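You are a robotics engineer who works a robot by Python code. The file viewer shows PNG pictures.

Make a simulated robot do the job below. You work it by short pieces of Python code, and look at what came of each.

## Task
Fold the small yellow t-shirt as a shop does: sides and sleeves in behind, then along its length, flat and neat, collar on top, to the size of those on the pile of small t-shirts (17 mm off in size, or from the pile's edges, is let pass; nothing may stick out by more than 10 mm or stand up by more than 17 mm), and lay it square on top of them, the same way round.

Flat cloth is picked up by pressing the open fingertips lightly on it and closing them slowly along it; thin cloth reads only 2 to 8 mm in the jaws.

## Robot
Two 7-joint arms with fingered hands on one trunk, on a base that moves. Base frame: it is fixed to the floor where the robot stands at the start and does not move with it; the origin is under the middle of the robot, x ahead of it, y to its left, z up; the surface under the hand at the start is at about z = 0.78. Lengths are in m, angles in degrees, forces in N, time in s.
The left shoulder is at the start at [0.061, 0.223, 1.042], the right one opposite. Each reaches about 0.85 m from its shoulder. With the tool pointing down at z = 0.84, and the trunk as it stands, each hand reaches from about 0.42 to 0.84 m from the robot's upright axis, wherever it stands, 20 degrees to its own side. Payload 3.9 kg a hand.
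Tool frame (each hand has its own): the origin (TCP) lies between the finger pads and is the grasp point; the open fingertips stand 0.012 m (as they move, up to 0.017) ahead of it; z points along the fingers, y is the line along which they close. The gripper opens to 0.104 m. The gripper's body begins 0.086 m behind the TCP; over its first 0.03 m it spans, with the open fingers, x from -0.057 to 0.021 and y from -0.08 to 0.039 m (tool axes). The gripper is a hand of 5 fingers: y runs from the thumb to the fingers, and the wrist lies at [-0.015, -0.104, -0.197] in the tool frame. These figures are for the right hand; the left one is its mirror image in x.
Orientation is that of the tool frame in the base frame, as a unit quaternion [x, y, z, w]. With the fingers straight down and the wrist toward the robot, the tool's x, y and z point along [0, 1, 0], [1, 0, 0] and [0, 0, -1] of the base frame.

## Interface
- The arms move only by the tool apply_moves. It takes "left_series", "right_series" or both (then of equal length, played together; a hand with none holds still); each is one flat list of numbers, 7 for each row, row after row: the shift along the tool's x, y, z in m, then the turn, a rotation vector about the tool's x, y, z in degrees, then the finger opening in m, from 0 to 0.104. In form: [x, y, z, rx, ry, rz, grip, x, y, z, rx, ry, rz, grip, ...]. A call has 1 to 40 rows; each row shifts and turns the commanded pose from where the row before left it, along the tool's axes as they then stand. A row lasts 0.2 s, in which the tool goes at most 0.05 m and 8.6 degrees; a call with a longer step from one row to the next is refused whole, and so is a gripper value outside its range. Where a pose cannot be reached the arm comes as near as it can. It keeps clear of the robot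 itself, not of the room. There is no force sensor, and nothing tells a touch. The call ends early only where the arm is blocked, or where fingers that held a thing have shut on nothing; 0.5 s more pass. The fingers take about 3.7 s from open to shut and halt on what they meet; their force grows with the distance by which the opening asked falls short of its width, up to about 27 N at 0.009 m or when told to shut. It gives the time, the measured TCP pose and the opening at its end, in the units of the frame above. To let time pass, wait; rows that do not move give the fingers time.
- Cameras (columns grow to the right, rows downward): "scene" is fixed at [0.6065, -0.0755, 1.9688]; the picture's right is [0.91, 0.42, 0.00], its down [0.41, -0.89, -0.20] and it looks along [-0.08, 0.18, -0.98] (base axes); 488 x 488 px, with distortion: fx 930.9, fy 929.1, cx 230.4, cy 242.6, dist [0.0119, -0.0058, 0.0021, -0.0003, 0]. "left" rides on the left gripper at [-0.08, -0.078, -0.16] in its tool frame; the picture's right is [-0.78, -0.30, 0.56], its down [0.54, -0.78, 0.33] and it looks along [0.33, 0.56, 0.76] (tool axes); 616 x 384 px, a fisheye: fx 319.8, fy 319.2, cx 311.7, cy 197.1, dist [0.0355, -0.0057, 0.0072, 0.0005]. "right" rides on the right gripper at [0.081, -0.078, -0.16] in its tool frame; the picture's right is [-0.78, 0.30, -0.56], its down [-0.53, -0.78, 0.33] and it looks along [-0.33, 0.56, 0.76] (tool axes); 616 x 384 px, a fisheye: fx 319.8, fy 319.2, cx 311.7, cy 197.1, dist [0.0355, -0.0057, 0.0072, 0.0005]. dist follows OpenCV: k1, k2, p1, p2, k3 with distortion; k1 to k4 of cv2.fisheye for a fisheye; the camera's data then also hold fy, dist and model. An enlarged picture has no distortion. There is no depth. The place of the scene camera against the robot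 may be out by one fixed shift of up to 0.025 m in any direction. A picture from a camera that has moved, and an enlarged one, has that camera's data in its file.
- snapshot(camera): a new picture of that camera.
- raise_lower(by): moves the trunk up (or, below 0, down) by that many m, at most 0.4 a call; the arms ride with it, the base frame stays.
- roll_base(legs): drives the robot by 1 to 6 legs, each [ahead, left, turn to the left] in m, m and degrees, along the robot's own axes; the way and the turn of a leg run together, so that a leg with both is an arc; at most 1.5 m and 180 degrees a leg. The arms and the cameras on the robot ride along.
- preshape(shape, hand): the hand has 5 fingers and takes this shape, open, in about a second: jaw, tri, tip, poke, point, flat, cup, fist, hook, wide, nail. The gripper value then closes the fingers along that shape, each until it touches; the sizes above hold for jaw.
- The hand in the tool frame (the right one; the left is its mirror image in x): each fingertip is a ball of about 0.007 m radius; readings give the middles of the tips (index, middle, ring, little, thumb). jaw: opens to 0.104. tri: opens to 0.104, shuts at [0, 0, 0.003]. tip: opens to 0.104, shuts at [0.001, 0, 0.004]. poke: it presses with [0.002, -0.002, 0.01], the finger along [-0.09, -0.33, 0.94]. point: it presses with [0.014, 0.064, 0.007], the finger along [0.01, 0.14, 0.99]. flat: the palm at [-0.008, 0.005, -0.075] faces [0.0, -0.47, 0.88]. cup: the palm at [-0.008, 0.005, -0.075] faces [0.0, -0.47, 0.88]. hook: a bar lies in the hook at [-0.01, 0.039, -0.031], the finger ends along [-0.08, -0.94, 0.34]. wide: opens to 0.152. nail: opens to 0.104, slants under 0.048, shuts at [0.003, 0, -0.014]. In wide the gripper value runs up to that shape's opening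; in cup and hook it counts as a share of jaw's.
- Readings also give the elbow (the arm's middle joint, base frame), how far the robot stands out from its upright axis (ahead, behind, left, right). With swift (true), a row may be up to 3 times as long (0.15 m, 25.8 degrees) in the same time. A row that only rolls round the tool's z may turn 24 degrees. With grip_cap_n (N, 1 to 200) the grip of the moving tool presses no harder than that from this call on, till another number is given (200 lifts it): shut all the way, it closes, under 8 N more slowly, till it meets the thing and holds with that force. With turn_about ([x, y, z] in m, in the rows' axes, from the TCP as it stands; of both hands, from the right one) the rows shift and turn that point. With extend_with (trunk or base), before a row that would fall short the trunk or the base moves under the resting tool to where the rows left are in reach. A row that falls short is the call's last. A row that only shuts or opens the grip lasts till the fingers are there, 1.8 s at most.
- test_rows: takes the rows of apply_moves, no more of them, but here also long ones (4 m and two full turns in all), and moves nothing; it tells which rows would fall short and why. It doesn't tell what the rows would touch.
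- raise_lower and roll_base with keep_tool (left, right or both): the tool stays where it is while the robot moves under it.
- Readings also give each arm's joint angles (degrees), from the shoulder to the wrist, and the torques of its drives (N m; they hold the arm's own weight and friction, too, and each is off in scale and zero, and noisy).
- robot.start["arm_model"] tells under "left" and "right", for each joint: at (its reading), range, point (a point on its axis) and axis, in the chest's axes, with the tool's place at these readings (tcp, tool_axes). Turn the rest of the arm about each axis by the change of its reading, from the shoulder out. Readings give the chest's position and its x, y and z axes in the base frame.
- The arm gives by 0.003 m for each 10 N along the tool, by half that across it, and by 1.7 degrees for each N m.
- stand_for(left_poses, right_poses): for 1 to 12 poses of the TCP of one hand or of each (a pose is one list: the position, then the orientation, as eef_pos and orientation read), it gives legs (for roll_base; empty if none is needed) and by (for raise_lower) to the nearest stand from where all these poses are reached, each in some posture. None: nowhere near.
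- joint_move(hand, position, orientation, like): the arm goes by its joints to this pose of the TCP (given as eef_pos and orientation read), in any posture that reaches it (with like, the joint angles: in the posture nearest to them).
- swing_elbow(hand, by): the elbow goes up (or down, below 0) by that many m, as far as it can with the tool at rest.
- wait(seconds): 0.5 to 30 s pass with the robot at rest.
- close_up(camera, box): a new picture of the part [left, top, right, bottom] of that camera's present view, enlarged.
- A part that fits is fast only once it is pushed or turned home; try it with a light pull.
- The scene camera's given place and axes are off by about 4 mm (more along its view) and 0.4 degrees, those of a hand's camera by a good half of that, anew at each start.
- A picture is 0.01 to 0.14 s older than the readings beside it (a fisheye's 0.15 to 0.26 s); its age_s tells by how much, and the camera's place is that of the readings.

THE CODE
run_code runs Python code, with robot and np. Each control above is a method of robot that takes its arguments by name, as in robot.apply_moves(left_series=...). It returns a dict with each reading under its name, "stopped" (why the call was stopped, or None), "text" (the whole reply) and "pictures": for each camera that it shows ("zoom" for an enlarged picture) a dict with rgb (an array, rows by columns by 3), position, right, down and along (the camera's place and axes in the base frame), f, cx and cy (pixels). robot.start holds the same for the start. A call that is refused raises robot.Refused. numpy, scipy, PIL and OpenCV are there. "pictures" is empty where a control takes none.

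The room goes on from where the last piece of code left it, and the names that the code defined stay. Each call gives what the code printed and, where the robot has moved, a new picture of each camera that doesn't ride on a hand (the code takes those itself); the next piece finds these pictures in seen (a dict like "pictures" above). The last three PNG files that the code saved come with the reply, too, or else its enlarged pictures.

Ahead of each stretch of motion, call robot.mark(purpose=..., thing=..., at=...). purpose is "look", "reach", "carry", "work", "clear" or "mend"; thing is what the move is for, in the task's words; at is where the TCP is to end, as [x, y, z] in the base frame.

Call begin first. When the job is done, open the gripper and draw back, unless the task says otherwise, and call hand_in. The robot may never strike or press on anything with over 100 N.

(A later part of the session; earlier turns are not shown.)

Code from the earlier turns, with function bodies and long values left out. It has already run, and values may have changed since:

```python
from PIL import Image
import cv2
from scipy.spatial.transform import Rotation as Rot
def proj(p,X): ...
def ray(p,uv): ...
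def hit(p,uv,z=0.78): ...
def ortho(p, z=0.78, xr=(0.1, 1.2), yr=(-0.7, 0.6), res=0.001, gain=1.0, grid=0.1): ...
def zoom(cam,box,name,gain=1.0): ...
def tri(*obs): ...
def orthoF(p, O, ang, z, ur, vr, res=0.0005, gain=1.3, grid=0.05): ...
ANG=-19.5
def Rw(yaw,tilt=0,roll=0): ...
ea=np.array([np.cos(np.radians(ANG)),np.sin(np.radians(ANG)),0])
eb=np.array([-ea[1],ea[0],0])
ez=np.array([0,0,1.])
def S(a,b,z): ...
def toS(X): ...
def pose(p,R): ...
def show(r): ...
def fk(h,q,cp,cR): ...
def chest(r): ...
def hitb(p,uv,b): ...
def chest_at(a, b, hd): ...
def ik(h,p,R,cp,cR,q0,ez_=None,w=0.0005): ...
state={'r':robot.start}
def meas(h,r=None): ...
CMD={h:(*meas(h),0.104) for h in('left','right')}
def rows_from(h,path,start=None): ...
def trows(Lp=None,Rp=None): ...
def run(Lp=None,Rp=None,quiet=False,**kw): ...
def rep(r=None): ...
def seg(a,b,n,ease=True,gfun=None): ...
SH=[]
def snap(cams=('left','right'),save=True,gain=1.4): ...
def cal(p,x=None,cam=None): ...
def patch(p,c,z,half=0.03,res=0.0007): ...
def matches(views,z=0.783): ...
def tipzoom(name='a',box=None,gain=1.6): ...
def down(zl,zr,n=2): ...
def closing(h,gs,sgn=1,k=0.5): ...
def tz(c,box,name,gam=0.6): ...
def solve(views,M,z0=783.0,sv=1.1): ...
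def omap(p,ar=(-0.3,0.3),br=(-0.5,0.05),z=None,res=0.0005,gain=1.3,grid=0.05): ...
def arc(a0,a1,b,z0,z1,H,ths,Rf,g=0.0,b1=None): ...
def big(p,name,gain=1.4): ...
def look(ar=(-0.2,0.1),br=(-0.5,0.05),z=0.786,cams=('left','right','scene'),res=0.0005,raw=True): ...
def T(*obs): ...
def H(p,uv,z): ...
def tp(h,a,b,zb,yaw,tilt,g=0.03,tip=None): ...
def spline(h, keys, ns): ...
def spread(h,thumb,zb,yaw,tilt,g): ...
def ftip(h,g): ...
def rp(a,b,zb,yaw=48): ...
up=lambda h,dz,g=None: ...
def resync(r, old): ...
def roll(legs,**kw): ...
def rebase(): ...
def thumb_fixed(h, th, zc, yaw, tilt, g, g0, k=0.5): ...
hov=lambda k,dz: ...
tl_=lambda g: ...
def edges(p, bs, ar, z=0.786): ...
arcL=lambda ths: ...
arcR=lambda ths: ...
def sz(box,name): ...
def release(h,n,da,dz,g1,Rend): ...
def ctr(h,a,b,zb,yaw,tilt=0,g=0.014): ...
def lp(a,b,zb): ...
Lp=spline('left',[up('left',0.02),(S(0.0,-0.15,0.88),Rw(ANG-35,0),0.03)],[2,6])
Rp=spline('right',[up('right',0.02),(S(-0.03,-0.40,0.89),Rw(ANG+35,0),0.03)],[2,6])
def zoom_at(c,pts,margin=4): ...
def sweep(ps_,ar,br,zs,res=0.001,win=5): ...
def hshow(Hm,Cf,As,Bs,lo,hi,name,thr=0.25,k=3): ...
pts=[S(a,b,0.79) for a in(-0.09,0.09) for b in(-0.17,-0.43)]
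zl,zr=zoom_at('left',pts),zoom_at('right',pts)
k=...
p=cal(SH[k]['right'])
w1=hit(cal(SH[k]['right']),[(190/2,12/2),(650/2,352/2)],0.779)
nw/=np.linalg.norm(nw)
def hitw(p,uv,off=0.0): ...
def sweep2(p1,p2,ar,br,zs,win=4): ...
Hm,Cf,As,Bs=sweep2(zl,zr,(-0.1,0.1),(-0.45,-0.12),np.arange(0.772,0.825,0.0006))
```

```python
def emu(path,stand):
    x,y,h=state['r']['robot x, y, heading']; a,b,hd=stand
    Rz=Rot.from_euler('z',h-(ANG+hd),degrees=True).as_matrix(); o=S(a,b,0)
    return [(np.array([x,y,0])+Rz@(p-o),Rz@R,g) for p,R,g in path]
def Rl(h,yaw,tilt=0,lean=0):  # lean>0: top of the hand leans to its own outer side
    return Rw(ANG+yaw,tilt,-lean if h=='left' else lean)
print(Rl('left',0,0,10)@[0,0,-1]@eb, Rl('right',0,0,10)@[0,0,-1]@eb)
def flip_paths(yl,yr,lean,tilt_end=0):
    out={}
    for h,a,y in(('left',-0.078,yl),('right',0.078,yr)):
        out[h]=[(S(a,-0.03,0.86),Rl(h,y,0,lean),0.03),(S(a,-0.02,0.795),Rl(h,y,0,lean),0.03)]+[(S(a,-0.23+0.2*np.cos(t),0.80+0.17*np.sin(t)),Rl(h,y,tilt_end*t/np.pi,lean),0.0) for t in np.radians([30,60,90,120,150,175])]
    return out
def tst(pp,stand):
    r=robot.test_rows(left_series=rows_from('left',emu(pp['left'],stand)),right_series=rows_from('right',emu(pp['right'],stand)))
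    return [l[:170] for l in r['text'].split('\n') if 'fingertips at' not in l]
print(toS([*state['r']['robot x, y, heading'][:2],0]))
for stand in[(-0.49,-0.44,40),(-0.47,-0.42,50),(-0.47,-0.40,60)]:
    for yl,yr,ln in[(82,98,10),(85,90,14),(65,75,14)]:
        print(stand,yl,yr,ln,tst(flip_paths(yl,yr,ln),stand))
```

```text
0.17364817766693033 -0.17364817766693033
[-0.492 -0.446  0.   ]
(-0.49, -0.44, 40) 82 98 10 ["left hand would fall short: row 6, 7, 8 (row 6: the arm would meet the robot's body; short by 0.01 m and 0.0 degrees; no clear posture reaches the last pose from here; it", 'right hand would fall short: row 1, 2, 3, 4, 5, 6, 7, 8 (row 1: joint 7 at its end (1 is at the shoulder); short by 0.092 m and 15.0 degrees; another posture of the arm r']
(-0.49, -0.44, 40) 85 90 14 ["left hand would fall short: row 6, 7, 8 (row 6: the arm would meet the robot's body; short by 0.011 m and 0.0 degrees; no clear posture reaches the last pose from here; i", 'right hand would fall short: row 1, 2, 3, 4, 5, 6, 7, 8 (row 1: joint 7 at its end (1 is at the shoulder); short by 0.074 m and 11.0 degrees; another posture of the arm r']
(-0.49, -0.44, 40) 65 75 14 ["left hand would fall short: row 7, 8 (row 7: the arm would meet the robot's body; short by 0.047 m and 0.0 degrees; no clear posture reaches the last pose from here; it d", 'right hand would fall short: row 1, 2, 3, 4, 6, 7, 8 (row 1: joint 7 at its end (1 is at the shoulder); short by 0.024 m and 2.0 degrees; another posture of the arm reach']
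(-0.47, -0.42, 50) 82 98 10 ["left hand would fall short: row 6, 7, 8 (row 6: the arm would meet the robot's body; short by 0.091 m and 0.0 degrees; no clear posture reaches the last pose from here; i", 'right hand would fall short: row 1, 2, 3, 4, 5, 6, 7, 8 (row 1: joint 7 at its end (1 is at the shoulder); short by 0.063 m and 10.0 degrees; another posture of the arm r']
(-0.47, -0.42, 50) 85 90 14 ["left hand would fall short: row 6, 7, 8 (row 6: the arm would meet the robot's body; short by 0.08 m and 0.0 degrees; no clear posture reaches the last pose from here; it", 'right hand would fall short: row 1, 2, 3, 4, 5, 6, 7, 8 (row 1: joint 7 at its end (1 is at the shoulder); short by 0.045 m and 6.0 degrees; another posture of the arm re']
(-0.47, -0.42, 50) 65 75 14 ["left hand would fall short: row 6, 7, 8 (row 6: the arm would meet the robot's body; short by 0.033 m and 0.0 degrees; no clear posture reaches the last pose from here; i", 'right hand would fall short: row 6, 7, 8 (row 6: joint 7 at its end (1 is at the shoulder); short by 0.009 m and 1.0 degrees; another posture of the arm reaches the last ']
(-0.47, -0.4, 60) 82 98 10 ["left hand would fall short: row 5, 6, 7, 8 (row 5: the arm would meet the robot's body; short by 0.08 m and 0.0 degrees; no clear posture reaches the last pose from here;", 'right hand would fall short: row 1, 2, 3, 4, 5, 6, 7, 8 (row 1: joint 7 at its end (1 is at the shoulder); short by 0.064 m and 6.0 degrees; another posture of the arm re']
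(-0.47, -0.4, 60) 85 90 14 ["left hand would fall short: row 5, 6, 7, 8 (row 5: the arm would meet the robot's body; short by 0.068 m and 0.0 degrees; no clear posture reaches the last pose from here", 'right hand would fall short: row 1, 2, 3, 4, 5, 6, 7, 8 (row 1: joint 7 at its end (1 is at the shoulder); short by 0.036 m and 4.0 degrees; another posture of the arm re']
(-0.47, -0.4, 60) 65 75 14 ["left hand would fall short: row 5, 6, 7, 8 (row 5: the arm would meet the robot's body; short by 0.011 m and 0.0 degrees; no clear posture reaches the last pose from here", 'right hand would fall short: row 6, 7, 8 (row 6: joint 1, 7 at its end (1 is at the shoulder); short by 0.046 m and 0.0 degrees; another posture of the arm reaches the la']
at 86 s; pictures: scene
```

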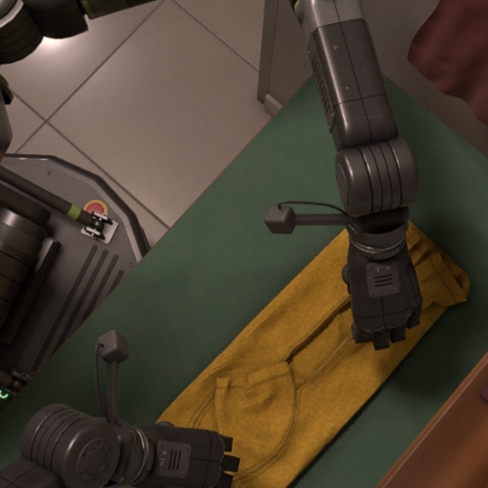

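```python
def tst(pp,stand,n=120):
    r=robot.test_rows(left_series=rows_from('left',emu(pp['left'],stand)),right_series=rows_from('right',emu(pp['right'],stand)))
    return [l.replace('hand would fall short','').replace('(1 is at the shoulder)','')[:n] for l in r['text'].split('\n') if 'fingertips at' not in l]
def pick_paths(yl,yr,lean):
    out={}
    for h,a,y in(('left',-0.078,yl),('right',0.078,yr)):
        out[h]=[(S(a*1.6,-0.25,0.88),Rl(h,y,0,lean),0.03),(S(a,-0.25,0.86),Rl(h,y,0,lean),0.03),(S(a,-0.25,0.80),Rl(h,y,0,lean),0.03),(S(a,-0.25,0.92),Rl(h,y,0,lean),0.0),(S(a,-0.25,1.02),Rl(h,y,0,lean),0.0)]
    return out
for stand in[(-0.49,-0.44,50),(-0.49,-0.50,55),(-0.47,-0.50,62),(-0.47,-0.56,60),(-0.45,-0.5,70)]:
    print(stand,'flip',tst(flip_paths(-70,72,0),stand))
    for yl,yr,ln in[(82,92,12),(78,82,14)]:
        print('    pick',yl,yr,ln,tst(pick_paths(yl,yr,ln),stand))
```

```text
(-0.49, -0.44, 50) flip ['right : row 7, 8 (row 7: joint 1, 7 at its end ; short by 0.073 m and 1.0 degrees; another posture of the arm reaches th']
    pick 82 92 12 ['right : row 1, 2, 3, 4, 5 (row 1: joint 7 at its end ; short by 0.094 m and 11.0 degrees; another posture of the arm rea']
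    pick 78 82 14 ['right : row 1, 2, 3, 4, 5 (row 1: joint 7 at its end ; short by 0.06 m and 6.0 degrees; another posture of the arm reach']
(-0.49, -0.5, 55) flip ['left : row 1, 2, 3, 4 (row 1: the arm is stretched; short by 0.029 m and 10.0 degrees; no clear posture reaches the last', 'right : row 7, 8 (row 7: joint 7 at its end ; short by 0.018 m and 0.0 degrees; another posture of the arm reaches the l']
    pick 82 92 12 ['right : row 1, 2, 3, 4, 5 (row 1: joint 7 at its end ; short by 0.096 m and 8.0 degrees; another posture of the arm reac']
    pick 78 82 14 ['right : row 1, 2, 3, 4, 5 (row 1: joint 7 at its end ; short by 0.061 m and 5.0 degrees; another posture of the arm reac']
(-0.47, -0.5, 62) flip ['left : row 1, 2, 3, 4, 7, 8 (row 1: the arm is stretched; short by 0.045 m and 14.0 degrees; no clear posture reaches th', 'right : row 7, 8 (row 7: joint 7 at its end ; short by 0.01 m and 0.0 degrees; another posture of the arm reaches the la']
    pick 82 92 12 ["left : row 5 (row 5: the arm would meet the robot's body; short by 0.063 m and 0.0 degrees; the last pose is in reach wi", 'right : row 1, 2, 3, 4, 5 (row 1: joint 7 at its end ; short by 0.094 m and 6.0 degrees; another posture of the arm reac']
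    pick 78 82 14 ['right : row 1, 2, 3, 4 (row 1: joint 7 at its end ; short by 0.045 m and 4.0 degrees; another posture of the arm reaches']
(-0.47, -0.56, 60) flip ['left : row 1, 2, 3, 4, 5 (row 1: the arm is stretched; short by 0.061 m and 22.0 degrees; the last pose is in reach with']
    pick 82 92 12 ['right : row 1, 2, 3, 4, 5 (row 1: joint 7 at its end ; short by 0.081 m and 5.0 degrees; another posture of the arm reac']
    pick 78 82 14 ['right : row 1, 2, 3, 4 (row 1: joint 7 at its end ; short by 0.047 m and 3.0 degrees; another posture of the arm reaches']
(-0.45, -0.5, 70) flip ['left : row 1, 2, 3, 4, 5, 6, 7, 8 (row 1: the arm is stretched; short by 0.065 m and 18.0 degrees; no clear posture reac', 'right : row 7, 8 (row 7: joint 7 at its end ; short by 0.023 m and 0.0 degrees; another posture of the arm reaches the l']
    pick 82 92 12 ['left : row 2, 3, 4, 5 (row 2: joint 2 at its end ; short by 0.034 m and 0.0 degrees; no clear posture reaches the last p', 'right : row 1, 2, 3, 4, 5 (row 1: joint 7 at its end ; short by 0.096 m and 4.0 degrees; another posture of the arm reac']
    pick 78 82 14 ["left : row 2, 3, 4, 5 (row 2: the arm would meet the robot's body; short by 0.015 m and 0.0 degrees; the last pose is in", 'right : row 1, 2, 3, 4 (row 1: joint 1, 3, 7 at its end ; short by 0.048 m and 2.0 degrees; another posture of the arm r']
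at 86 s; pictures: scene
```

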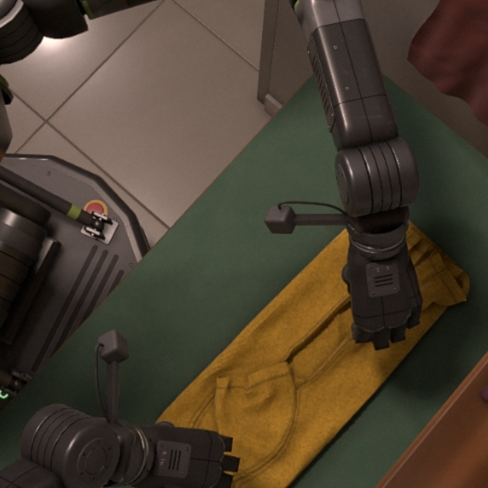

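```python
def follow(h,path,stand,q,verbose=True):
    cp,cR=chest_at(stand[0],stand[1],ANG+stand[2]); out=[]
    for p,R,g in path:
        q,e,er,pts=ik(h,p,R,cp,cR,q); out.append((q,e,er,pts))
        if verbose: print('   ',h,toS(p),q.round(0),round(e*1000),round(er,1),'elbow',toS(pts[3]))
    return out
qr=np.array(state['r']['right_joint angles']); ql=np.array(state['r']['left_joint angles'])
qf=np.array([110,30,-100,90,70,-55,40.])
for stand in[(-0.492,-0.446,19.5),(-0.49,-0.43,38)]:
    print(stand)
    fp=flip_paths(-70,75,0); pp=pick_paths(85,92,12)
    o=follow('right',fp['right'][1:]+pp['right'][1:],stand,qf)
    print(tst({'left':fp['left'],'right':[(S(0.1,-0.7,1.0),Rw(ANG+20),0.03)]*8},stand))
    print(tst({'left':pp['left'],'right':[(S(0.1,-0.7,1.0),Rw(ANG+20),0.03)]*5},stand))
    o=follow('left',fp['left'][1:]+[(S(-0.08,-0.3,0.9),Rl('left',0),0)]+pp['left'][1:],stand,ql)
```

```text
(-0.492, -0.446, 19.5)
    right [ 0.078 -0.02   0.795] [ 94. -20. -90.  22.  96. -44. -18.] 22 5.7 elbow [-0.122 -0.413  1.01 ]
    right [ 0.078 -0.057  0.885] [104. -20. -90.  18. 105. -57. -21.] 5 1.4 elbow [-0.121 -0.412  1.063]
    right [ 0.078 -0.13   0.947] [112.  -1. -91.  47. 104. -60.  -8.] 0 0.0 elbow [-0.066 -0.505  1.105]
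    right [ 0.078 -0.23   0.97 ] [115.  19. -91.  71. 104. -61.  -3.] 0 0.0 elbow [-0.042 -0.614  1.121]
    right [ 0.078 -0.33   0.947] [114.  36. -92.  88. 103. -60.  -4.] 0 0.0 elbow [-0.047 -0.713  1.105]
    right [ 0.078 -0.403  0.885] [108.  49. -94.  97. 101. -55.  -9.] 0 0.0 elbow [-0.067 -0.78   1.072]
    right [ 0.078 -0.429  0.815] [101.  53. -97.  99.  97. -48. -12.] 0 0.0 elbow [-0.076 -0.8    1.044]
    right [ 0.078 -0.25   0.86 ] [ 99.  17. -85.  57. 116. -68. -34.] 0 0.0 elbow [-0.034 -0.602  1.036]
    right [ 0.078 -0.25   0.8  ] [ 93.  17. -86.  56. 115. -64. -37.] 0 0.0 elbow [-0.036 -0.601  1.005]
    right [ 0.078 -0.25   0.92 ] [104.  16. -84.  55. 118. -73. -32.] 0 0.0 elbow [-0.035 -0.598  1.066]
    right [ 0.078 -0.25   1.02 ] [114.  12. -81.  46. 121. -83. -31.] 0 0.0 elbow [-0.047 -0.575  1.119]
['every row is in reach']
['every row is in reach']
    left [-0.078 -0.02   0.795] [ 89.  54. -81.  80. 118. -74. -70.] 0 0.0 elbow [-0.402  0.093  1.004]
    left [-0.078 -0.057  0.885] [ 98.  54. -79.  86. 119. -78. -58.] 0 0.0 elbow [-0.396  0.093  1.037]
    left [-0.078 -0.13   0.947] [105.  49. -78.  93. 119. -78. -44.] 0 0.0 elbow [-0.371  0.082  1.064]
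    left [-0.078 -0.23   0.97 ] [109.  40. -79. 100. 117. -72. -28.] 0 0.0 elbow [-0.328  0.055  1.085]
    left [-0.078 -0.33   0.947] [109.  28. -82. 103. 109. -63. -14.] 0 0.0 elbow [-0.278  0.012  1.091]
    left [-0.078 -0.403  0.885] [105.  18. -88. 104.  98. -55.  -4.] 0 0.0 elbow [-0.239 -0.031  1.07 ]
    left [-0.078 -0.429  0.815] [ 99.  14. -94. 103.  89. -49.  -1.] 0 0.0 elbow [-0.225 -0.051  1.034]
    left [-0.08 -0.3   0.9 ] [109.  27. -88. 123.  64. -83.  79.] 0 0.0 elbow [-0.271  0.005  1.091]
    left [-0.078 -0.25   0.86 ] [ 112.   12. -100.  111.   77. -112.  165.] 0 0.0 elbow [-0.225 -0.062  1.102]
    left [-0.078 -0.25   0.8  ] [ 106.   11. -105.  110.   70. -108.  167.] 0 0.0 elbow [-0.218 -0.066  1.068]
    left [-0.078 -0.25   0.92 ] [ 121.   13.  -98.  110.   85. -112.  161.] 0 0.0 elbow [-0.239 -0.065  1.153]
    left [-0.078 -0.25   1.02 ] [ 136.   13.  -97.  103.   97. -112.  152.] 0 0.0 elbow [-0.276 -0.078  1.228]
(-0.49, -0.43, 38)
    right [ 0.078 -0.02   0.795] [ 96.  14. -92.  54.  85. -48.   4.] 0 0.0 elbow [-0.015 -0.416  1.017]
    right [ 0.078 -0.057  0.885] [104.  22. -90.  66.  88. -57.   8.] 0 0.0 elbow [ 0.004 -0.458  1.064]
    right [ 0.078 -0.13   0.947] [110.  34. -88.  80.  90. -63.  11.] 0 0.0 elbow [ 0.017 -0.529  1.092]
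    right [ 0.078 -0.23   0.97 ] [113.  51. -86.  95.  94. -67.   9.] 0 0.0 elbow [ 0.015 -0.624  1.093]
    right [ 0.078 -0.33   0.947] [112.  68. -85. 107.  97. -66.   3.] 0 0.0 elbow [-0.014 -0.718  1.071]
    right [ 0.078 -0.403  0.885] [106.  82. -89. 114.  97. -59.  -6.] 0 0.0 elbow [-0.057 -0.783  1.049]
    right [ 0.078 -0.429  0.815] [100.  87. -95. 115.  95. -48. -12.] 0 0.0 elbow [-0.074 -0.802  1.04 ]
    right [ 0.078 -0.25   0.86 ] [100.  52. -87.  85. 115. -62. -23.] 0 0.0 elbow [ 0.018 -0.631  1.04 ]
    right [ 0.078 -0.25   0.8  ] [ 93.  52. -89.  84. 113. -56. -27.] 0 0.0 elbow [ 0.017 -0.629  1.017]
    right [ 0.078 -0.25   0.92 ] [106.  52. -86.  84. 116. -68. -21.] 0 0.0 elbow [ 0.018 -0.627  1.063]
    right [ 0.078 -0.25   1.02 ] [115.  48. -83.  77. 120. -79. -18.] 0 0.0 elbow [ 0.015 -0.609  1.105]
['every row is in reach']
['every row is in reach']
    left [-0.078 -0.02   0.795] [ 90.  22. -79.  59. 114. -80. -75.] 0 0.0 elbow [-0.401  0.054  0.991]
    left [-0.078 -0.057  0.885] [ 98.  22. -78.  67. 116. -83. -63.] 0 0.0 elbow [-0.399  0.057  1.034]
    left [-0.078 -0.13   0.947] [104.  19. -76.  74. 118. -81. -50.] 0 0.0 elbow [-0.383  0.045  1.066]
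    left [-0.078 -0.23   0.97 ] [107.  11. -77.  81. 117. -75. -36.] 0 0.0 elbow [-0.354  0.017  1.086]
    left [-0.078 -0.33   0.947] [108.   2. -80.  85. 112. -67. -25.] 0 0.0 elbow [-0.317 -0.024  1.087]
    left [-0.078 -0.403  0.885] [104.  -7. -87.  86. 104. -58. -18.] 0 0.0 elbow [-0.289 -0.064  1.064]
    left [-0.078 -0.429  0.815] [ 98. -10. -93.  85.  98. -51. -16.] 0 0.0 elbow [-0.28  -0.083  1.028]
    left [-0.08 -0.3   0.9 ] [107.   4. -86. 108.  64. -78.  70.] 0 0.0 elbow [-0.323 -0.016  1.084]
    left [-0.078 -0.25   0.86 ] [ 107.  -10.  -94.   95.   68. -112.  151.] 0 0.0 elbow [-0.282 -0.081  1.075]
    left [-0.078 -0.25   0.8  ] [ 101.  -11. -100.   94.   63. -108.  154.] 0 0.0 elbow [-0.279 -0.084  1.043]
    left [-0.078 -0.25   0.92 ] [ 116.  -10.  -91.   93.   76. -112.  149.] 0 0.0 elbow [-0.291 -0.085  1.127]
    left [-0.078 -0.25   1.02 ] [ 130.   -9.  -87.   87.   87. -112.  141.] 0 0.0 elbow [-0.317 -0.102  1.203]
at 86 s; pictures: scene
```

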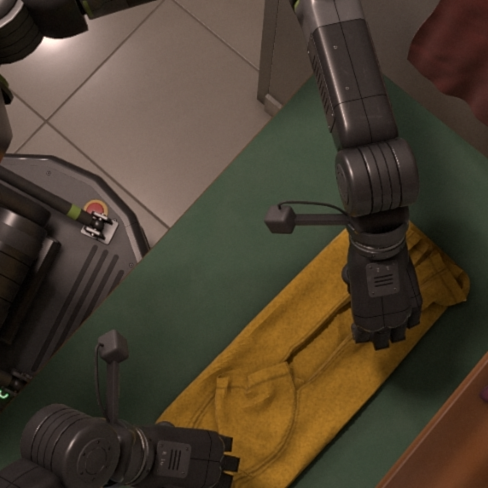

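```python
stand=(-0.492,-0.446,38); cp,cR=chest_at(stand[0],stand[1],ANG+stand[2])
tgt=(S(0.085,-0.12,0.90),Rl('right',75))
qt,e,er,pts=ik('right',tgt[0],tgt[1],cp,cR,np.array([108,35,-92,80,88,-55,8.])); print(qt.round(0),e,er)
for s in np.linspace(0,1,11):
    p,R,pts=fk('right',qr+(qt-qr)*s,cp,cR); print(round(s,1),'tcp',toS(p),'cam',toS(p+R@[0.081,-0.078,-0.16]),'wrist',toS(pts[5]))
p,R,pts=fk('left',ql,cp,cR); print('left',toS(p),toS(pts[5]),toS(pts[3]))
o=follow('right',flip_paths(-70,78,0)['right'][1:3],stand,qt)
```

```text
[107.  30. -92.  75.  90. -57.   9.] 1.9471965775739782e-07 7.557633951191374e-05
0.0 tcp [-0.07  -0.257  0.891] cam [-0.181 -0.272  1.052] wrist [-0.12  -0.35   1.088]
0.1 tcp [-0.131 -0.221  0.901] cam [-0.154 -0.238  1.095] wrist [-0.103 -0.331  1.094]
0.2 tcp [-0.171 -0.172  0.947] cam [-0.102 -0.211  1.126] wrist [-0.086 -0.312  1.099]
0.3 tcp [-0.171 -0.118  1.013] cam [-0.039 -0.198  1.134] wrist [-0.068 -0.295  1.104]
0.4 tcp [-0.126 -0.072  1.076] cam [ 0.018 -0.198  1.115] wrist [-0.05  -0.28   1.107]
0.5 tcp [-0.049 -0.043  1.113] cam [ 0.051 -0.207  1.077] wrist [-0.031 -0.266  1.11 ]
0.6 tcp [ 0.039 -0.036  1.112] cam [ 0.054 -0.216  1.037] wrist [-0.012 -0.254  1.112]
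0.7 tcp [ 0.11  -0.048  1.072] cam [ 0.034 -0.218  1.011] wrist [ 0.008 -0.243  1.111]
0.8 tcp [ 0.144 -0.072  1.008] cam [ 0.005 -0.21   1.009] wrist [ 0.029 -0.235  1.109]
0.9 tcp [ 0.133 -0.098  0.943] cam [-0.015 -0.193  1.029] wrist [ 0.051 -0.229  1.104]
1.0 tcp [ 0.085 -0.12   0.9  ] cam [-0.013 -0.174  1.06 ] wrist [ 0.072 -0.225  1.097]
left [-0.123 -0.01   0.883] [-0.219  0.033  1.08 ] [-0.517  0.088  1.064]
    right [ 0.078 -0.02   0.795] [ 96.   9. -91.  46.  91. -49.  -5.] 0 0.0 elbow [-0.03  -0.41   1.017]
    right [ 0.078 -0.057  0.885] [105.  18. -90.  59.  92. -56.   1.] 0 0.0 elbow [-0.006 -0.455  1.065]
at 86 s; pictures: none, as the robot has not moved
```

```python
robot.mark(purpose='reach',thing='hem corners of the yellow t-shirt',at=[float(v) for v in S(-0.075,-0.02,0.795)])
r=roll([[0,0,18.5]]); rebase()
Lp=spline('left',[(S(-0.078,-0.035,0.845),Rl('left',-72),0.04)],[7])
r=robot.test_rows(left_series=rows_from('left',Lp)); print(r['text'][:100])
if r['text'].startswith('every'):
    r=run(Lp); Pn=look(ar=(-0.13,0.13))
```

```text
t 87.7 stopped None base [0.1373, 0.003, 18.3] chest [0.1592, 0.0072, 1.0486]
left S [-0.12  -0.01   0.881] err mm [-0.4 -4.8  0.7] rot [0.2 0.2 0.2] gap 0.0291 elbow [-0.514  0.088  1.064]
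   tips(tool mm) [[-6.6, 23.5, 3.7], [11.3, 22.9, 4.1], [27.7, 23.4, 0.4], [43.3, 25.1, -12.4], [0.4, -22.9, 2.6]]
   q [105.2, 44.0, -90.2, 96.2, 95.2, -56.0, -2.6] tq [23.54, -0.64, 9.18, -1.84, 0.05, 0.84, 0.03]
right S [-0.067 -0.257  0.89 ] err mm [ 0.5 -5.2  0.3] rot [0.  0.3 0.2] gap 0.0286 elbow [-0.012 -0.618  1.186]
   tips(tool mm) [[5.8, 22.3, 3.9], [-11.0, 21.8, 4.0], [-26.8, 22.5, 0.3], [-42.0, 24.7, -11.7], [-0.8, -22.2, 3.2]]
   q [136.9, 42.0, -121.0, 130.2, -111.0, 57.3, -99.8] tq [10.57, -2.97, 6.8, -1.5, -0.59, -0.33, 0.08]
every row is in reach
left fingertips at the last pose, as now bent (base frame): [[0.655, 0.228, 0.
t 90.1 stopped None base [0.1373, 0.003, 18.3] chest [0.1596, 0.0071, 1.0487]
left S [-0.079 -0.034  0.846] err mm [-1.   1.3  1.3] rot [-0.1 -0.3 -0.1] gap 0.0395 elbow [-0.4    0.041  1.024]
   tips(tool mm) [[-5.3, 25.7, 4.0], [11.3, 26.9, 4.2], [27.3, 27.8, 1.1], [43.2, 30.2, -11.7], [0.6, -27.5, 2.5]]
   q [96.4, 22.2, -81.2, 59.0, 118.7, -83.9, -74.1] tq [26.84, 0.73, 7.75, 0.59, 1.1, 0.22, 0.04]
right S [-0.067 -0.257  0.89 ] err mm [ 0.  -0.1  1.1] rot [0. 0. 0.] gap 0.0286 elbow [-0.012 -0.618  1.186]
   tips(tool mm) [[5.8, 22.3, 3.9], [-11.0, 21.8, 4.0], [-26.8, 22.5, 0.3], [-42.0, 24.7, -11.7], [-0.8, -22.2, 3.2]]
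   q [136.9, 42.0, -121.0, 130.3, -111.1, 57.3, -99.7] tq [10.52, -3.19, 6.82, -1.15, -0.52, -0.17, 0.11]
at 90 s; pictures: scene, left.png, right.png, b.png
```

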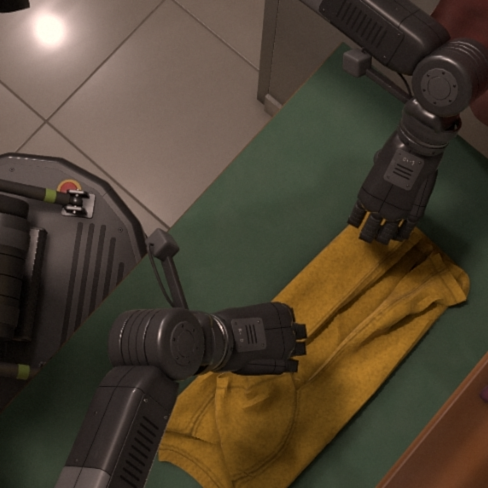

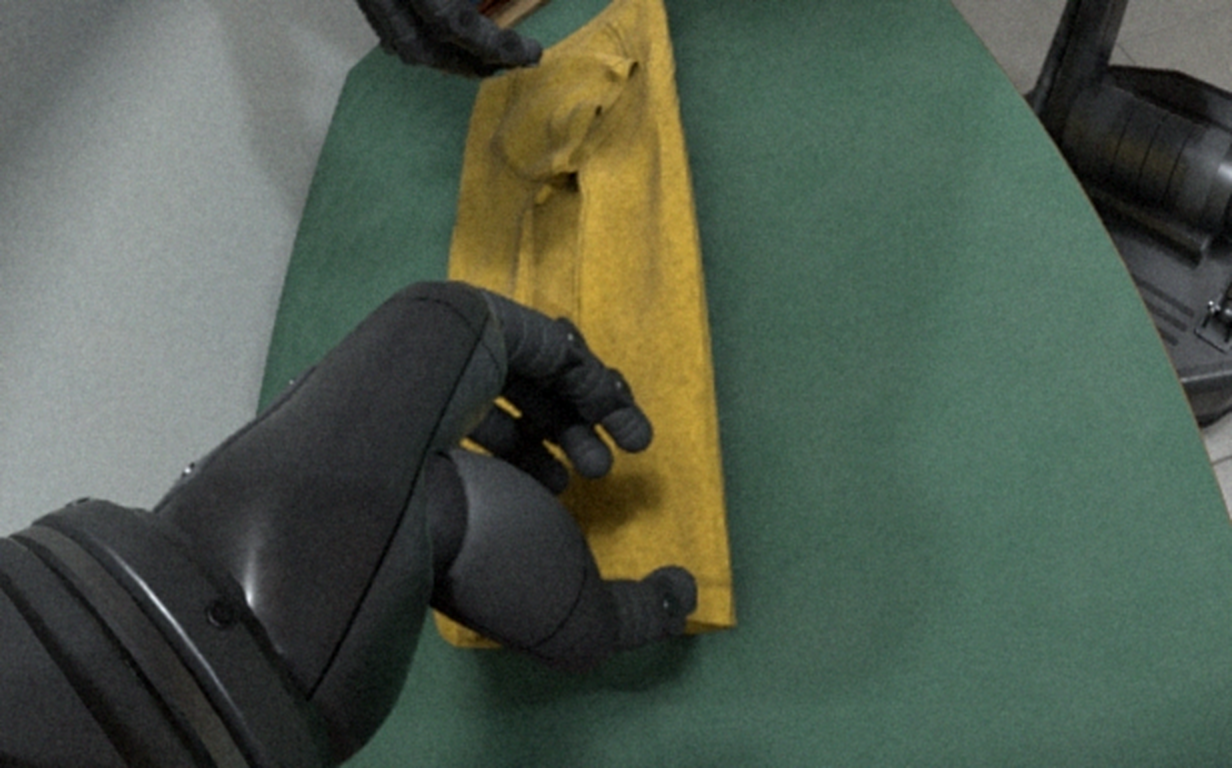

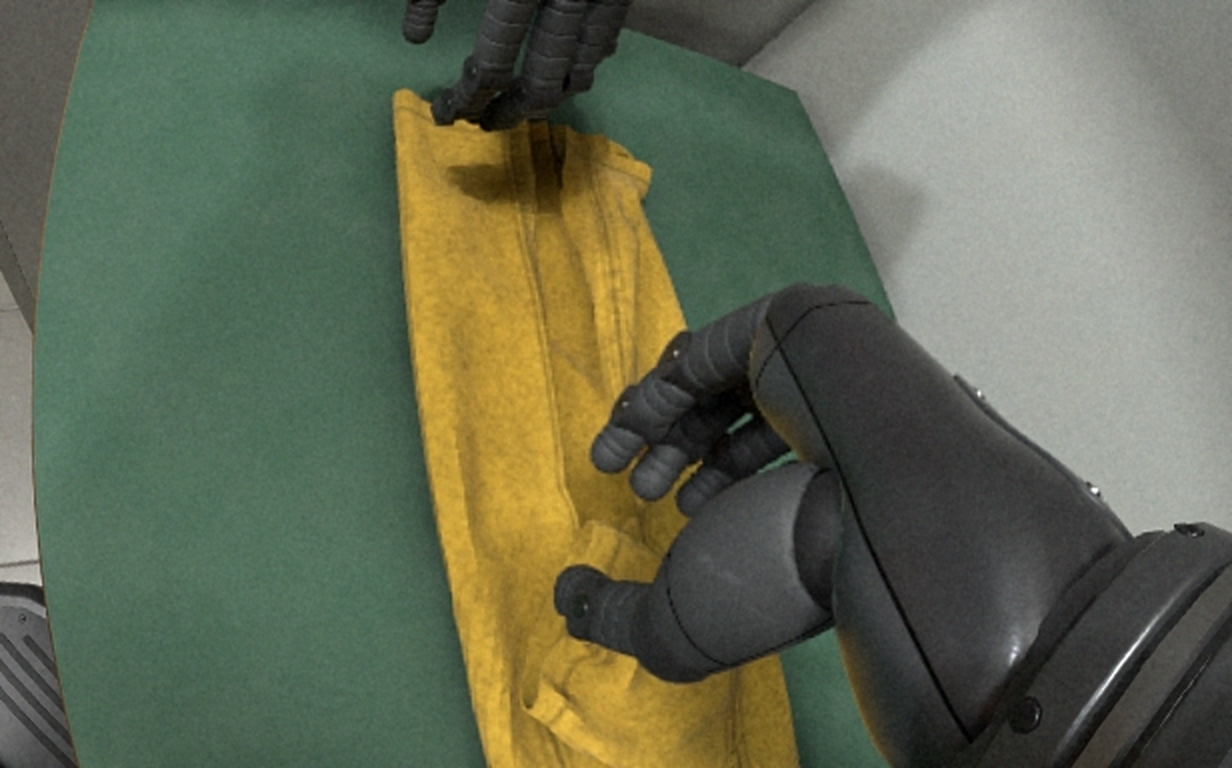

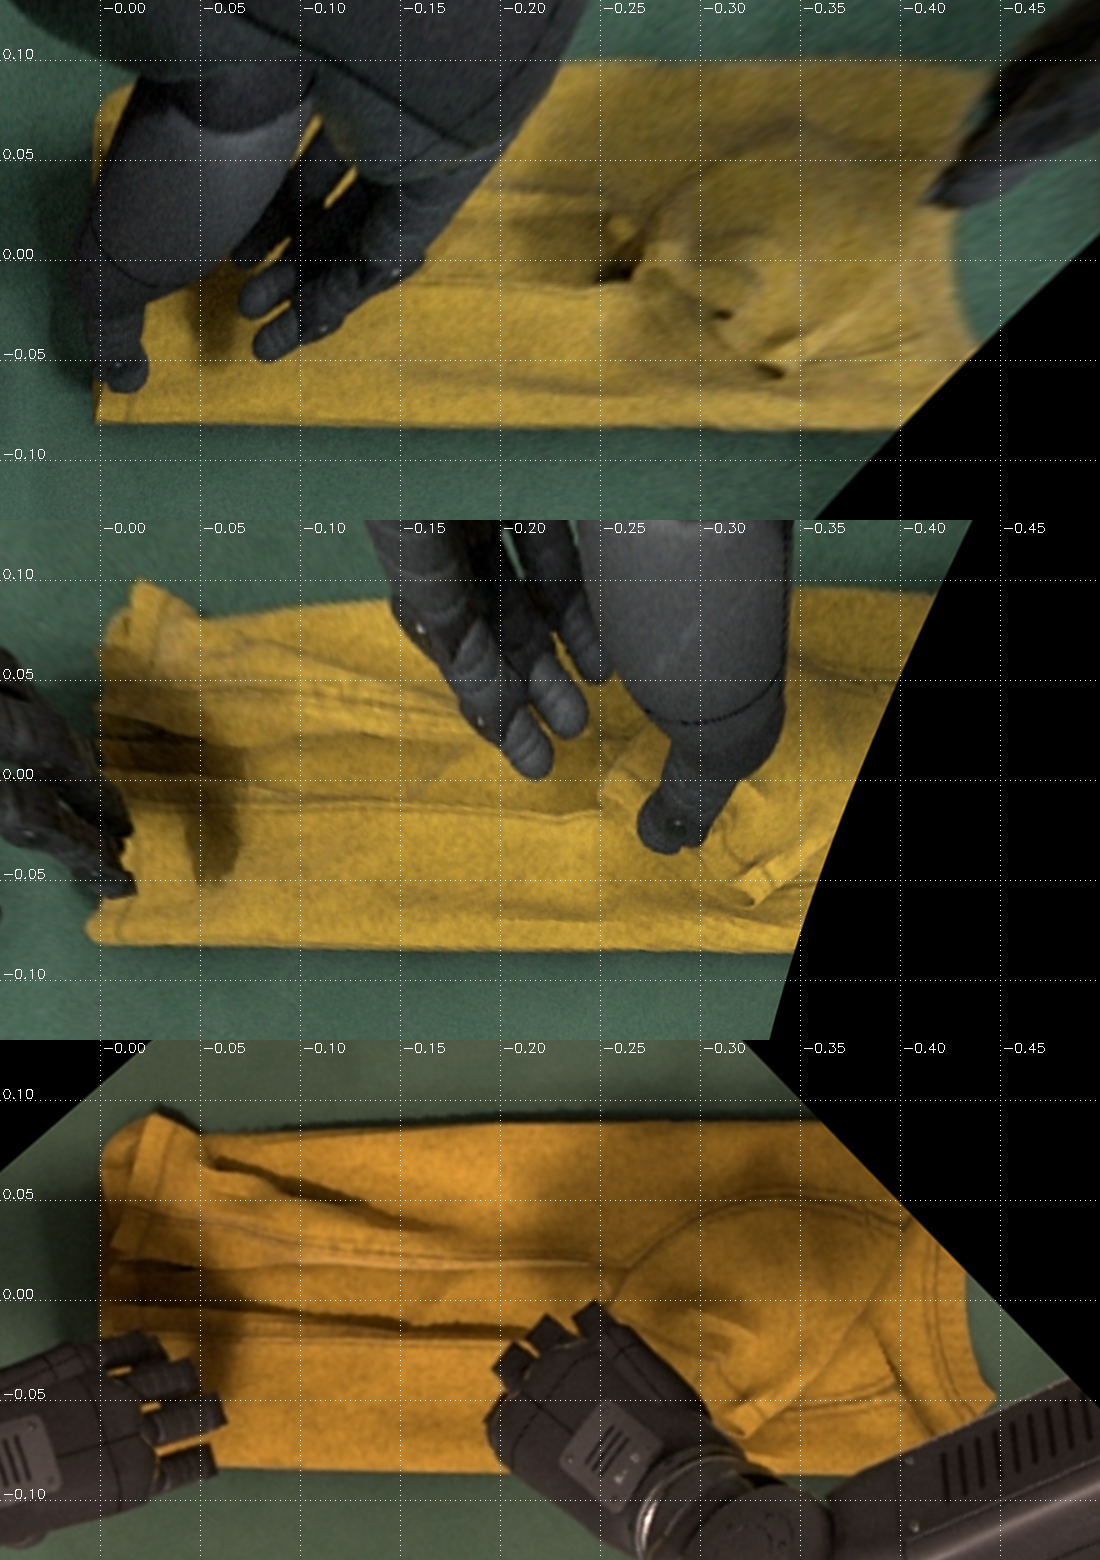

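```python
tgt=(S(0.085,-0.165,0.90),Rl('right',76))
qt,e,er,pts=ik('right',tgt[0],tgt[1],cp,cR,qt)
try:
    r=robot.joint_move(hand='right',position=[float(v) for v in tgt[0]],orientation=[float(v) for v in Rot.from_matrix(tgt[1]).as_quat()],like=[float(v) for v in qt])
    state['r']=r; CMD['right']=(tgt[0],tgt[1],CMD['right'][2]); rep(r)
    Pn=look(ar=(-0.13,0.13),br=(-0.3,0.05),cams=('right','scene'))
except robot.Refused as e: print('refused',e)
```

```text
t 95.6 stopped None base [0.1373, 0.003, 18.3] chest [0.1606, 0.0074, 1.0479]
left S [-0.079 -0.034  0.846] err mm [-0.9  1.4  1.2] rot [-0.1 -0.3 -0.1] gap 0.0395 elbow [-0.4    0.042  1.024]
   tips(tool mm) [[-5.3, 25.7, 4.0], [11.3, 26.9, 4.2], [27.3, 27.8, 1.1], [43.2, 30.2, -11.7], [0.6, -27.5, 2.5]]
   q [96.5, 22.4, -81.1, 59.4, 118.7, -83.9, -73.8] tq [27.37, 0.36, 7.62, 0.46, 1.08, 0.25, 0.05]
right S [ 0.086 -0.165  0.9  ] err mm [ 0.6 -0.3 -0.1] rot [ 0.   0.  -0.1] gap 0.0286 elbow [ 0.02  -0.57   1.077]
   tips(tool mm) [[5.8, 22.3, 3.9], [-11.0, 21.8, 4.0], [-26.8, 22.5, 0.3], [-42.0, 24.7, -11.7], [-0.8, -22.2, 3.2]]
   q [108.0, 38.5, -91.3, 84.5, 89.9, -57.2, 9.3] tq [14.94, -2.59, 8.61, 0.59, -0.06, 0.78, 0.07]
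at 96 s; pictures: scene, right.png, b.png
```

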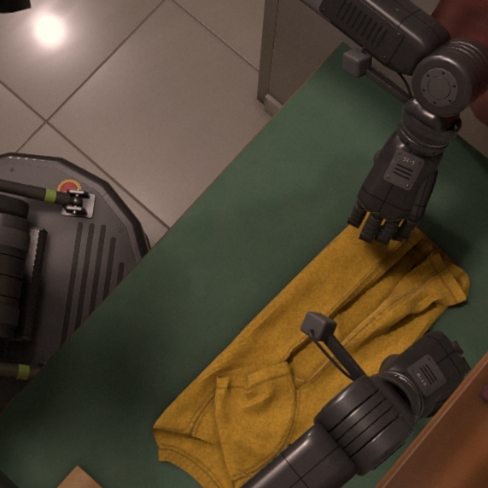

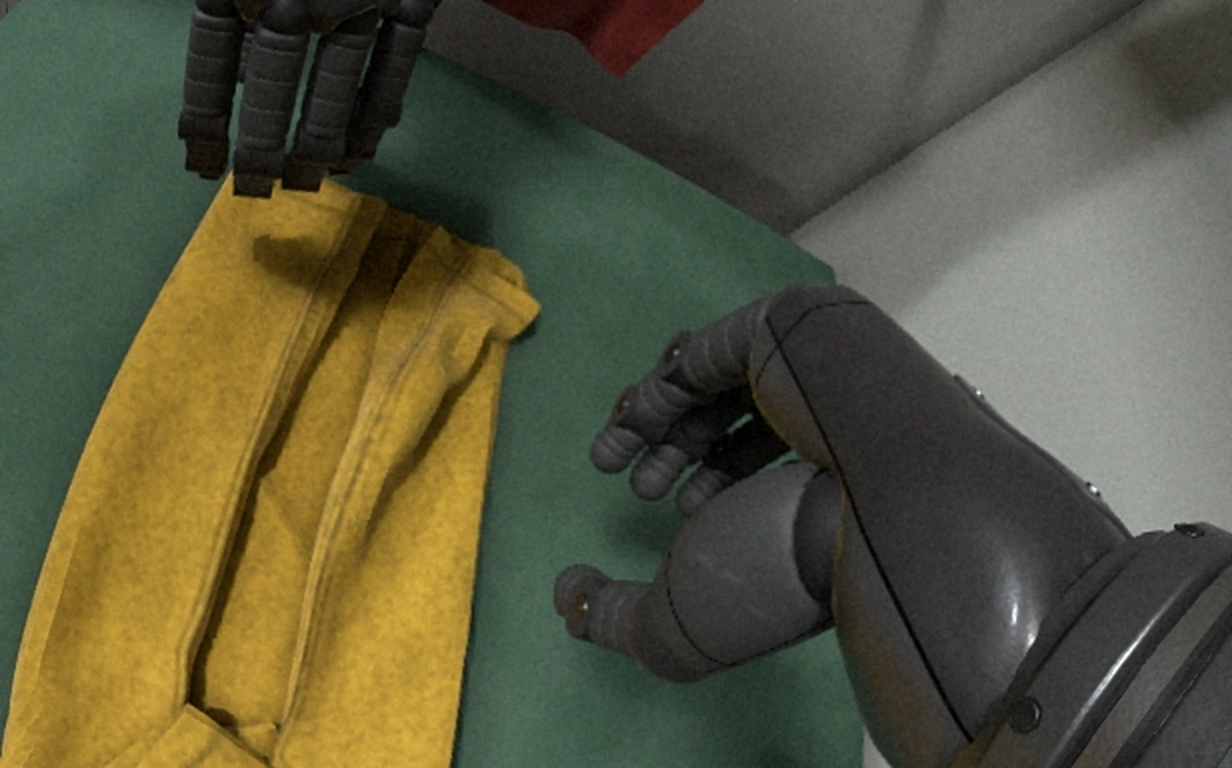

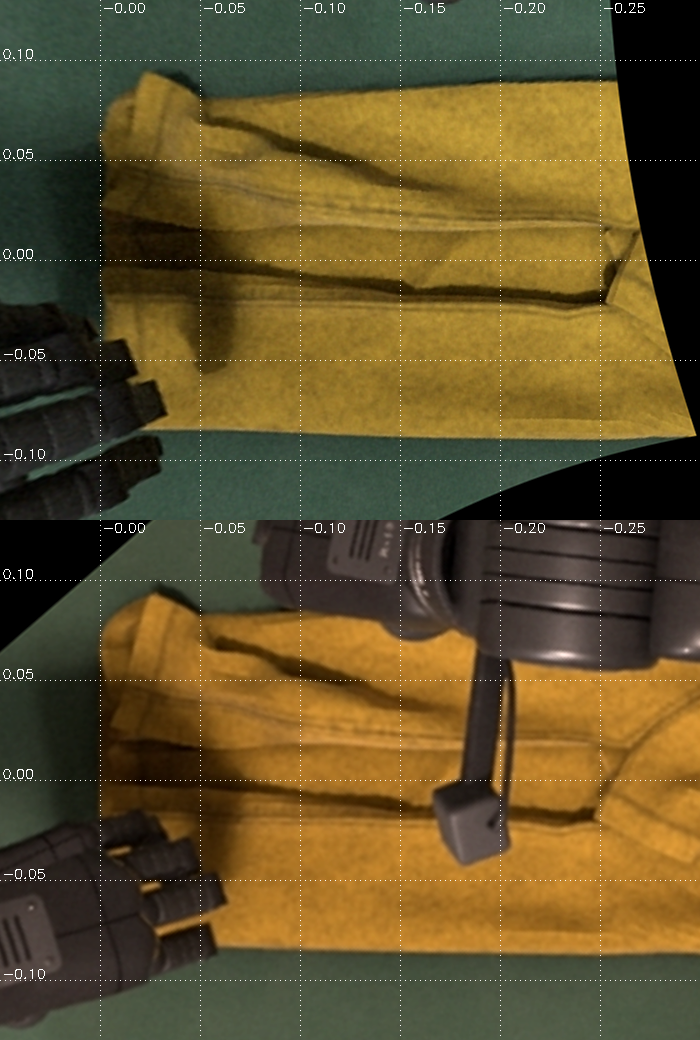

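```python
rebase()
def tst0(pp,n=150):
    r=robot.test_rows(left_series=rows_from('left',pp['left']),right_series=rows_from('right',pp['right']))
    return [l.replace('hand would fall short','').replace('(1 is at the shoulder)','')[:n] for l in r['text'].split('\n') if 'fingertips at' not in l]
def flip2(yl,yr,ll,lr,t0,t1,al=-0.072,ar=0.068,bend=-0.45):
    out={}
    for h,a,y,ln in(('left',al,yl,ll),('right',ar,yr,lr)):
        c=(-0.04+bend)/2; rr=(-0.04-bend)/2
        pre=[(S(-0.10,-0.04,0.86),Rl(h,0,0,0),0.03)] if h=='left' else [(S(0.12,-0.1,0.88),Rl(h,y,0,ln),0.03)]
        out[h]=pre+[(S(a,-0.025,0.84),Rl(h,y,t0,ln),0.03),(S(a,-0.025,0.795),Rl(h,y,t0,ln),0.03)]+[(S(a,c+rr*np.cos(t),0.80+0.17*np.sin(t)),Rl(h,y,t0+(t1-t0)*t/np.pi,ln),0.0) for t in np.radians([30,60,90,110,130,150,175])]
    return out
for args in[(80,90,12,12,-5,0),(80,90,12,12,-5,-15),(75,90,6,6,-5,-10),(70,90,10,10,-5,-10),(85,95,8,8,-5,-20),(60,90,0,0,-5,-10),(45,80,0,0,-5,-10)]:
    print(args,tst0(flip2(*args)))
```

```text
(80, 90, 12, 12, -5, 0) ["left : row 8, 9, 10 (row 8: the arm would meet the robot's body; short by 0.034 m and 0.0 degrees; no clear posture reaches the last pose from here; i", 'right : row 2, 3 (row 2: the arm is stretched; short by 0.015 m and 0.0 degrees; another posture of the arm reaches the last pose; with extend_with th']
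(80, 90, 12, 12, -5, -15) ["left : row 9, 10 (row 9: the arm would meet the robot's body; short by 0.054 m and 1.0 degrees; no clear posture reaches the last pose from here; it d", 'right : row 2, 3 (row 2: the arm is stretched; short by 0.015 m and 0.0 degrees; another posture of the arm reaches the last pose; with extend_with th']
(75, 90, 6, 6, -5, -10) ["left : row 8, 9, 10 (row 8: the arm would meet the robot's body; short by 0.01 m and 0.0 degrees; no clear posture reaches the last pose from here; it"]
(70, 90, 10, 10, -5, -10) ["left : row 9, 10 (row 9: the arm would meet the robot's body; short by 0.052 m and 0.0 degrees; no clear posture reaches the last pose from here; it d", 'right : row 3 (row 3: joint 4 at its end ; short by 0.011 m and 0.0 degrees; another posture of the arm reaches the last pose; with extend_with the ro']
(85, 95, 8, 8, -5, -20) ["left : row 9, 10 (row 9: the arm would meet the robot's body; short by 0.052 m and 2.0 degrees; no clear posture reaches the last pose from here; it d", 'right : row 2, 3 (row 2: the arm is stretched; short by 0.01 m and 0.0 degrees; another posture of the arm reaches the last pose; with extend_with the']
(60, 90, 0, 0, -5, -10) ["left : row 8, 9, 10 (row 8: the arm would meet the robot's body; short by 0.011 m and 0.0 degrees; no clear posture reaches the last pose from here; i"]
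(45, 80, 0, 0, -5, -10) ["left : row 9, 10 (row 9: the arm would meet the robot's body; short by 0.043 m and 0.0 degrees; no clear posture reaches the last pose from here; it d"]
at 96 s; pictures: scene
```

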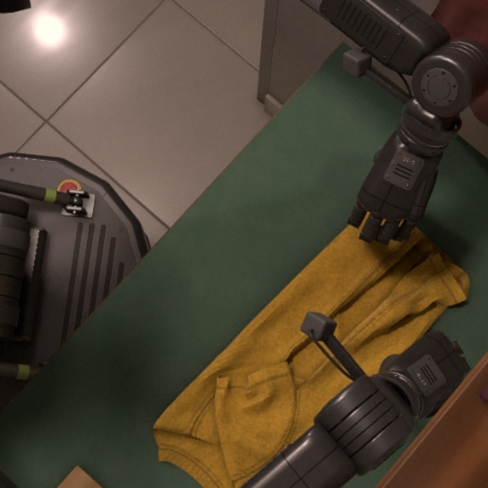

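```python
def half2(yl,yr,ll,lr,t1):
    out={}
    for h,a,y,ln in(('left',-0.068,yl,ll),('right',0.064,yr,lr)):
        pre=[(S(-0.15,-0.2,0.9),Rl(h,0,0,0),0.03)] if h=='left' else [(S(0.12,-0.3,0.9),Rl(h,y,0,ln),0.03)]
        out[h]=pre+[(S(a,-0.245+0.21*np.cos(t),0.80+0.17*np.sin(t)),Rl(h,y,t1*t/np.pi,ln),0.0) for t in np.radians([100,120,140,160,178])]
        out[h]+=[(S(a*1.15,-0.27,z),Rl(h,y,0,ln),0.03) for z in(0.88,0.80,0.92,1.03)]
    return out
for stand in[(-0.50,-0.54,38),(-0.50,-0.58,38),(-0.50,-0.58,32),(-0.50,-0.58,45)]:
    for args in[(85,90,14,10,-25),(85,90,14,10,-10)]:
        print(stand,args,tst(half2(*args),stand,140))
```

```text
(-0.5, -0.54, 38) (85, 90, 14, 10, -25) ['every row is in reach']
(-0.5, -0.54, 38) (85, 90, 14, 10, -10) ['every row is in reach']
(-0.5, -0.58, 38) (85, 90, 14, 10, -25) ['every row is in reach']
(-0.5, -0.58, 38) (85, 90, 14, 10, -10) ['every row is in reach']
(-0.5, -0.58, 32) (85, 90, 14, 10, -25) ['every row is in reach']
(-0.5, -0.58, 32) (85, 90, 14, 10, -10) ['every row is in reach']
(-0.5, -0.58, 45) (85, 90, 14, 10, -25) ['every row is in reach']
(-0.5, -0.58, 45) (85, 90, 14, 10, -10) ['every row is in reach']
at 96 s; pictures: scene
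```

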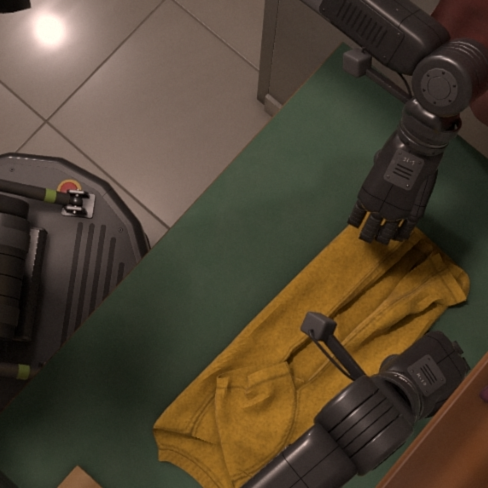

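```python
import inspect
P=look(ar=(-0.15,0.15),br=(-0.5,0.05),z=0.79)
import glob,os
print(sorted(glob.glob('*.png'),key=os.path.getmtime)[-8:], os.getcwd())
```

```text
['f_left.png', 'f_right.png', 'd.png', 'c.png', 'a.png', 'left.png', 'right.png', 'b.png'] /workdir/runs/start0
at 96 s; pictures: left.png, right.png, b.png
```

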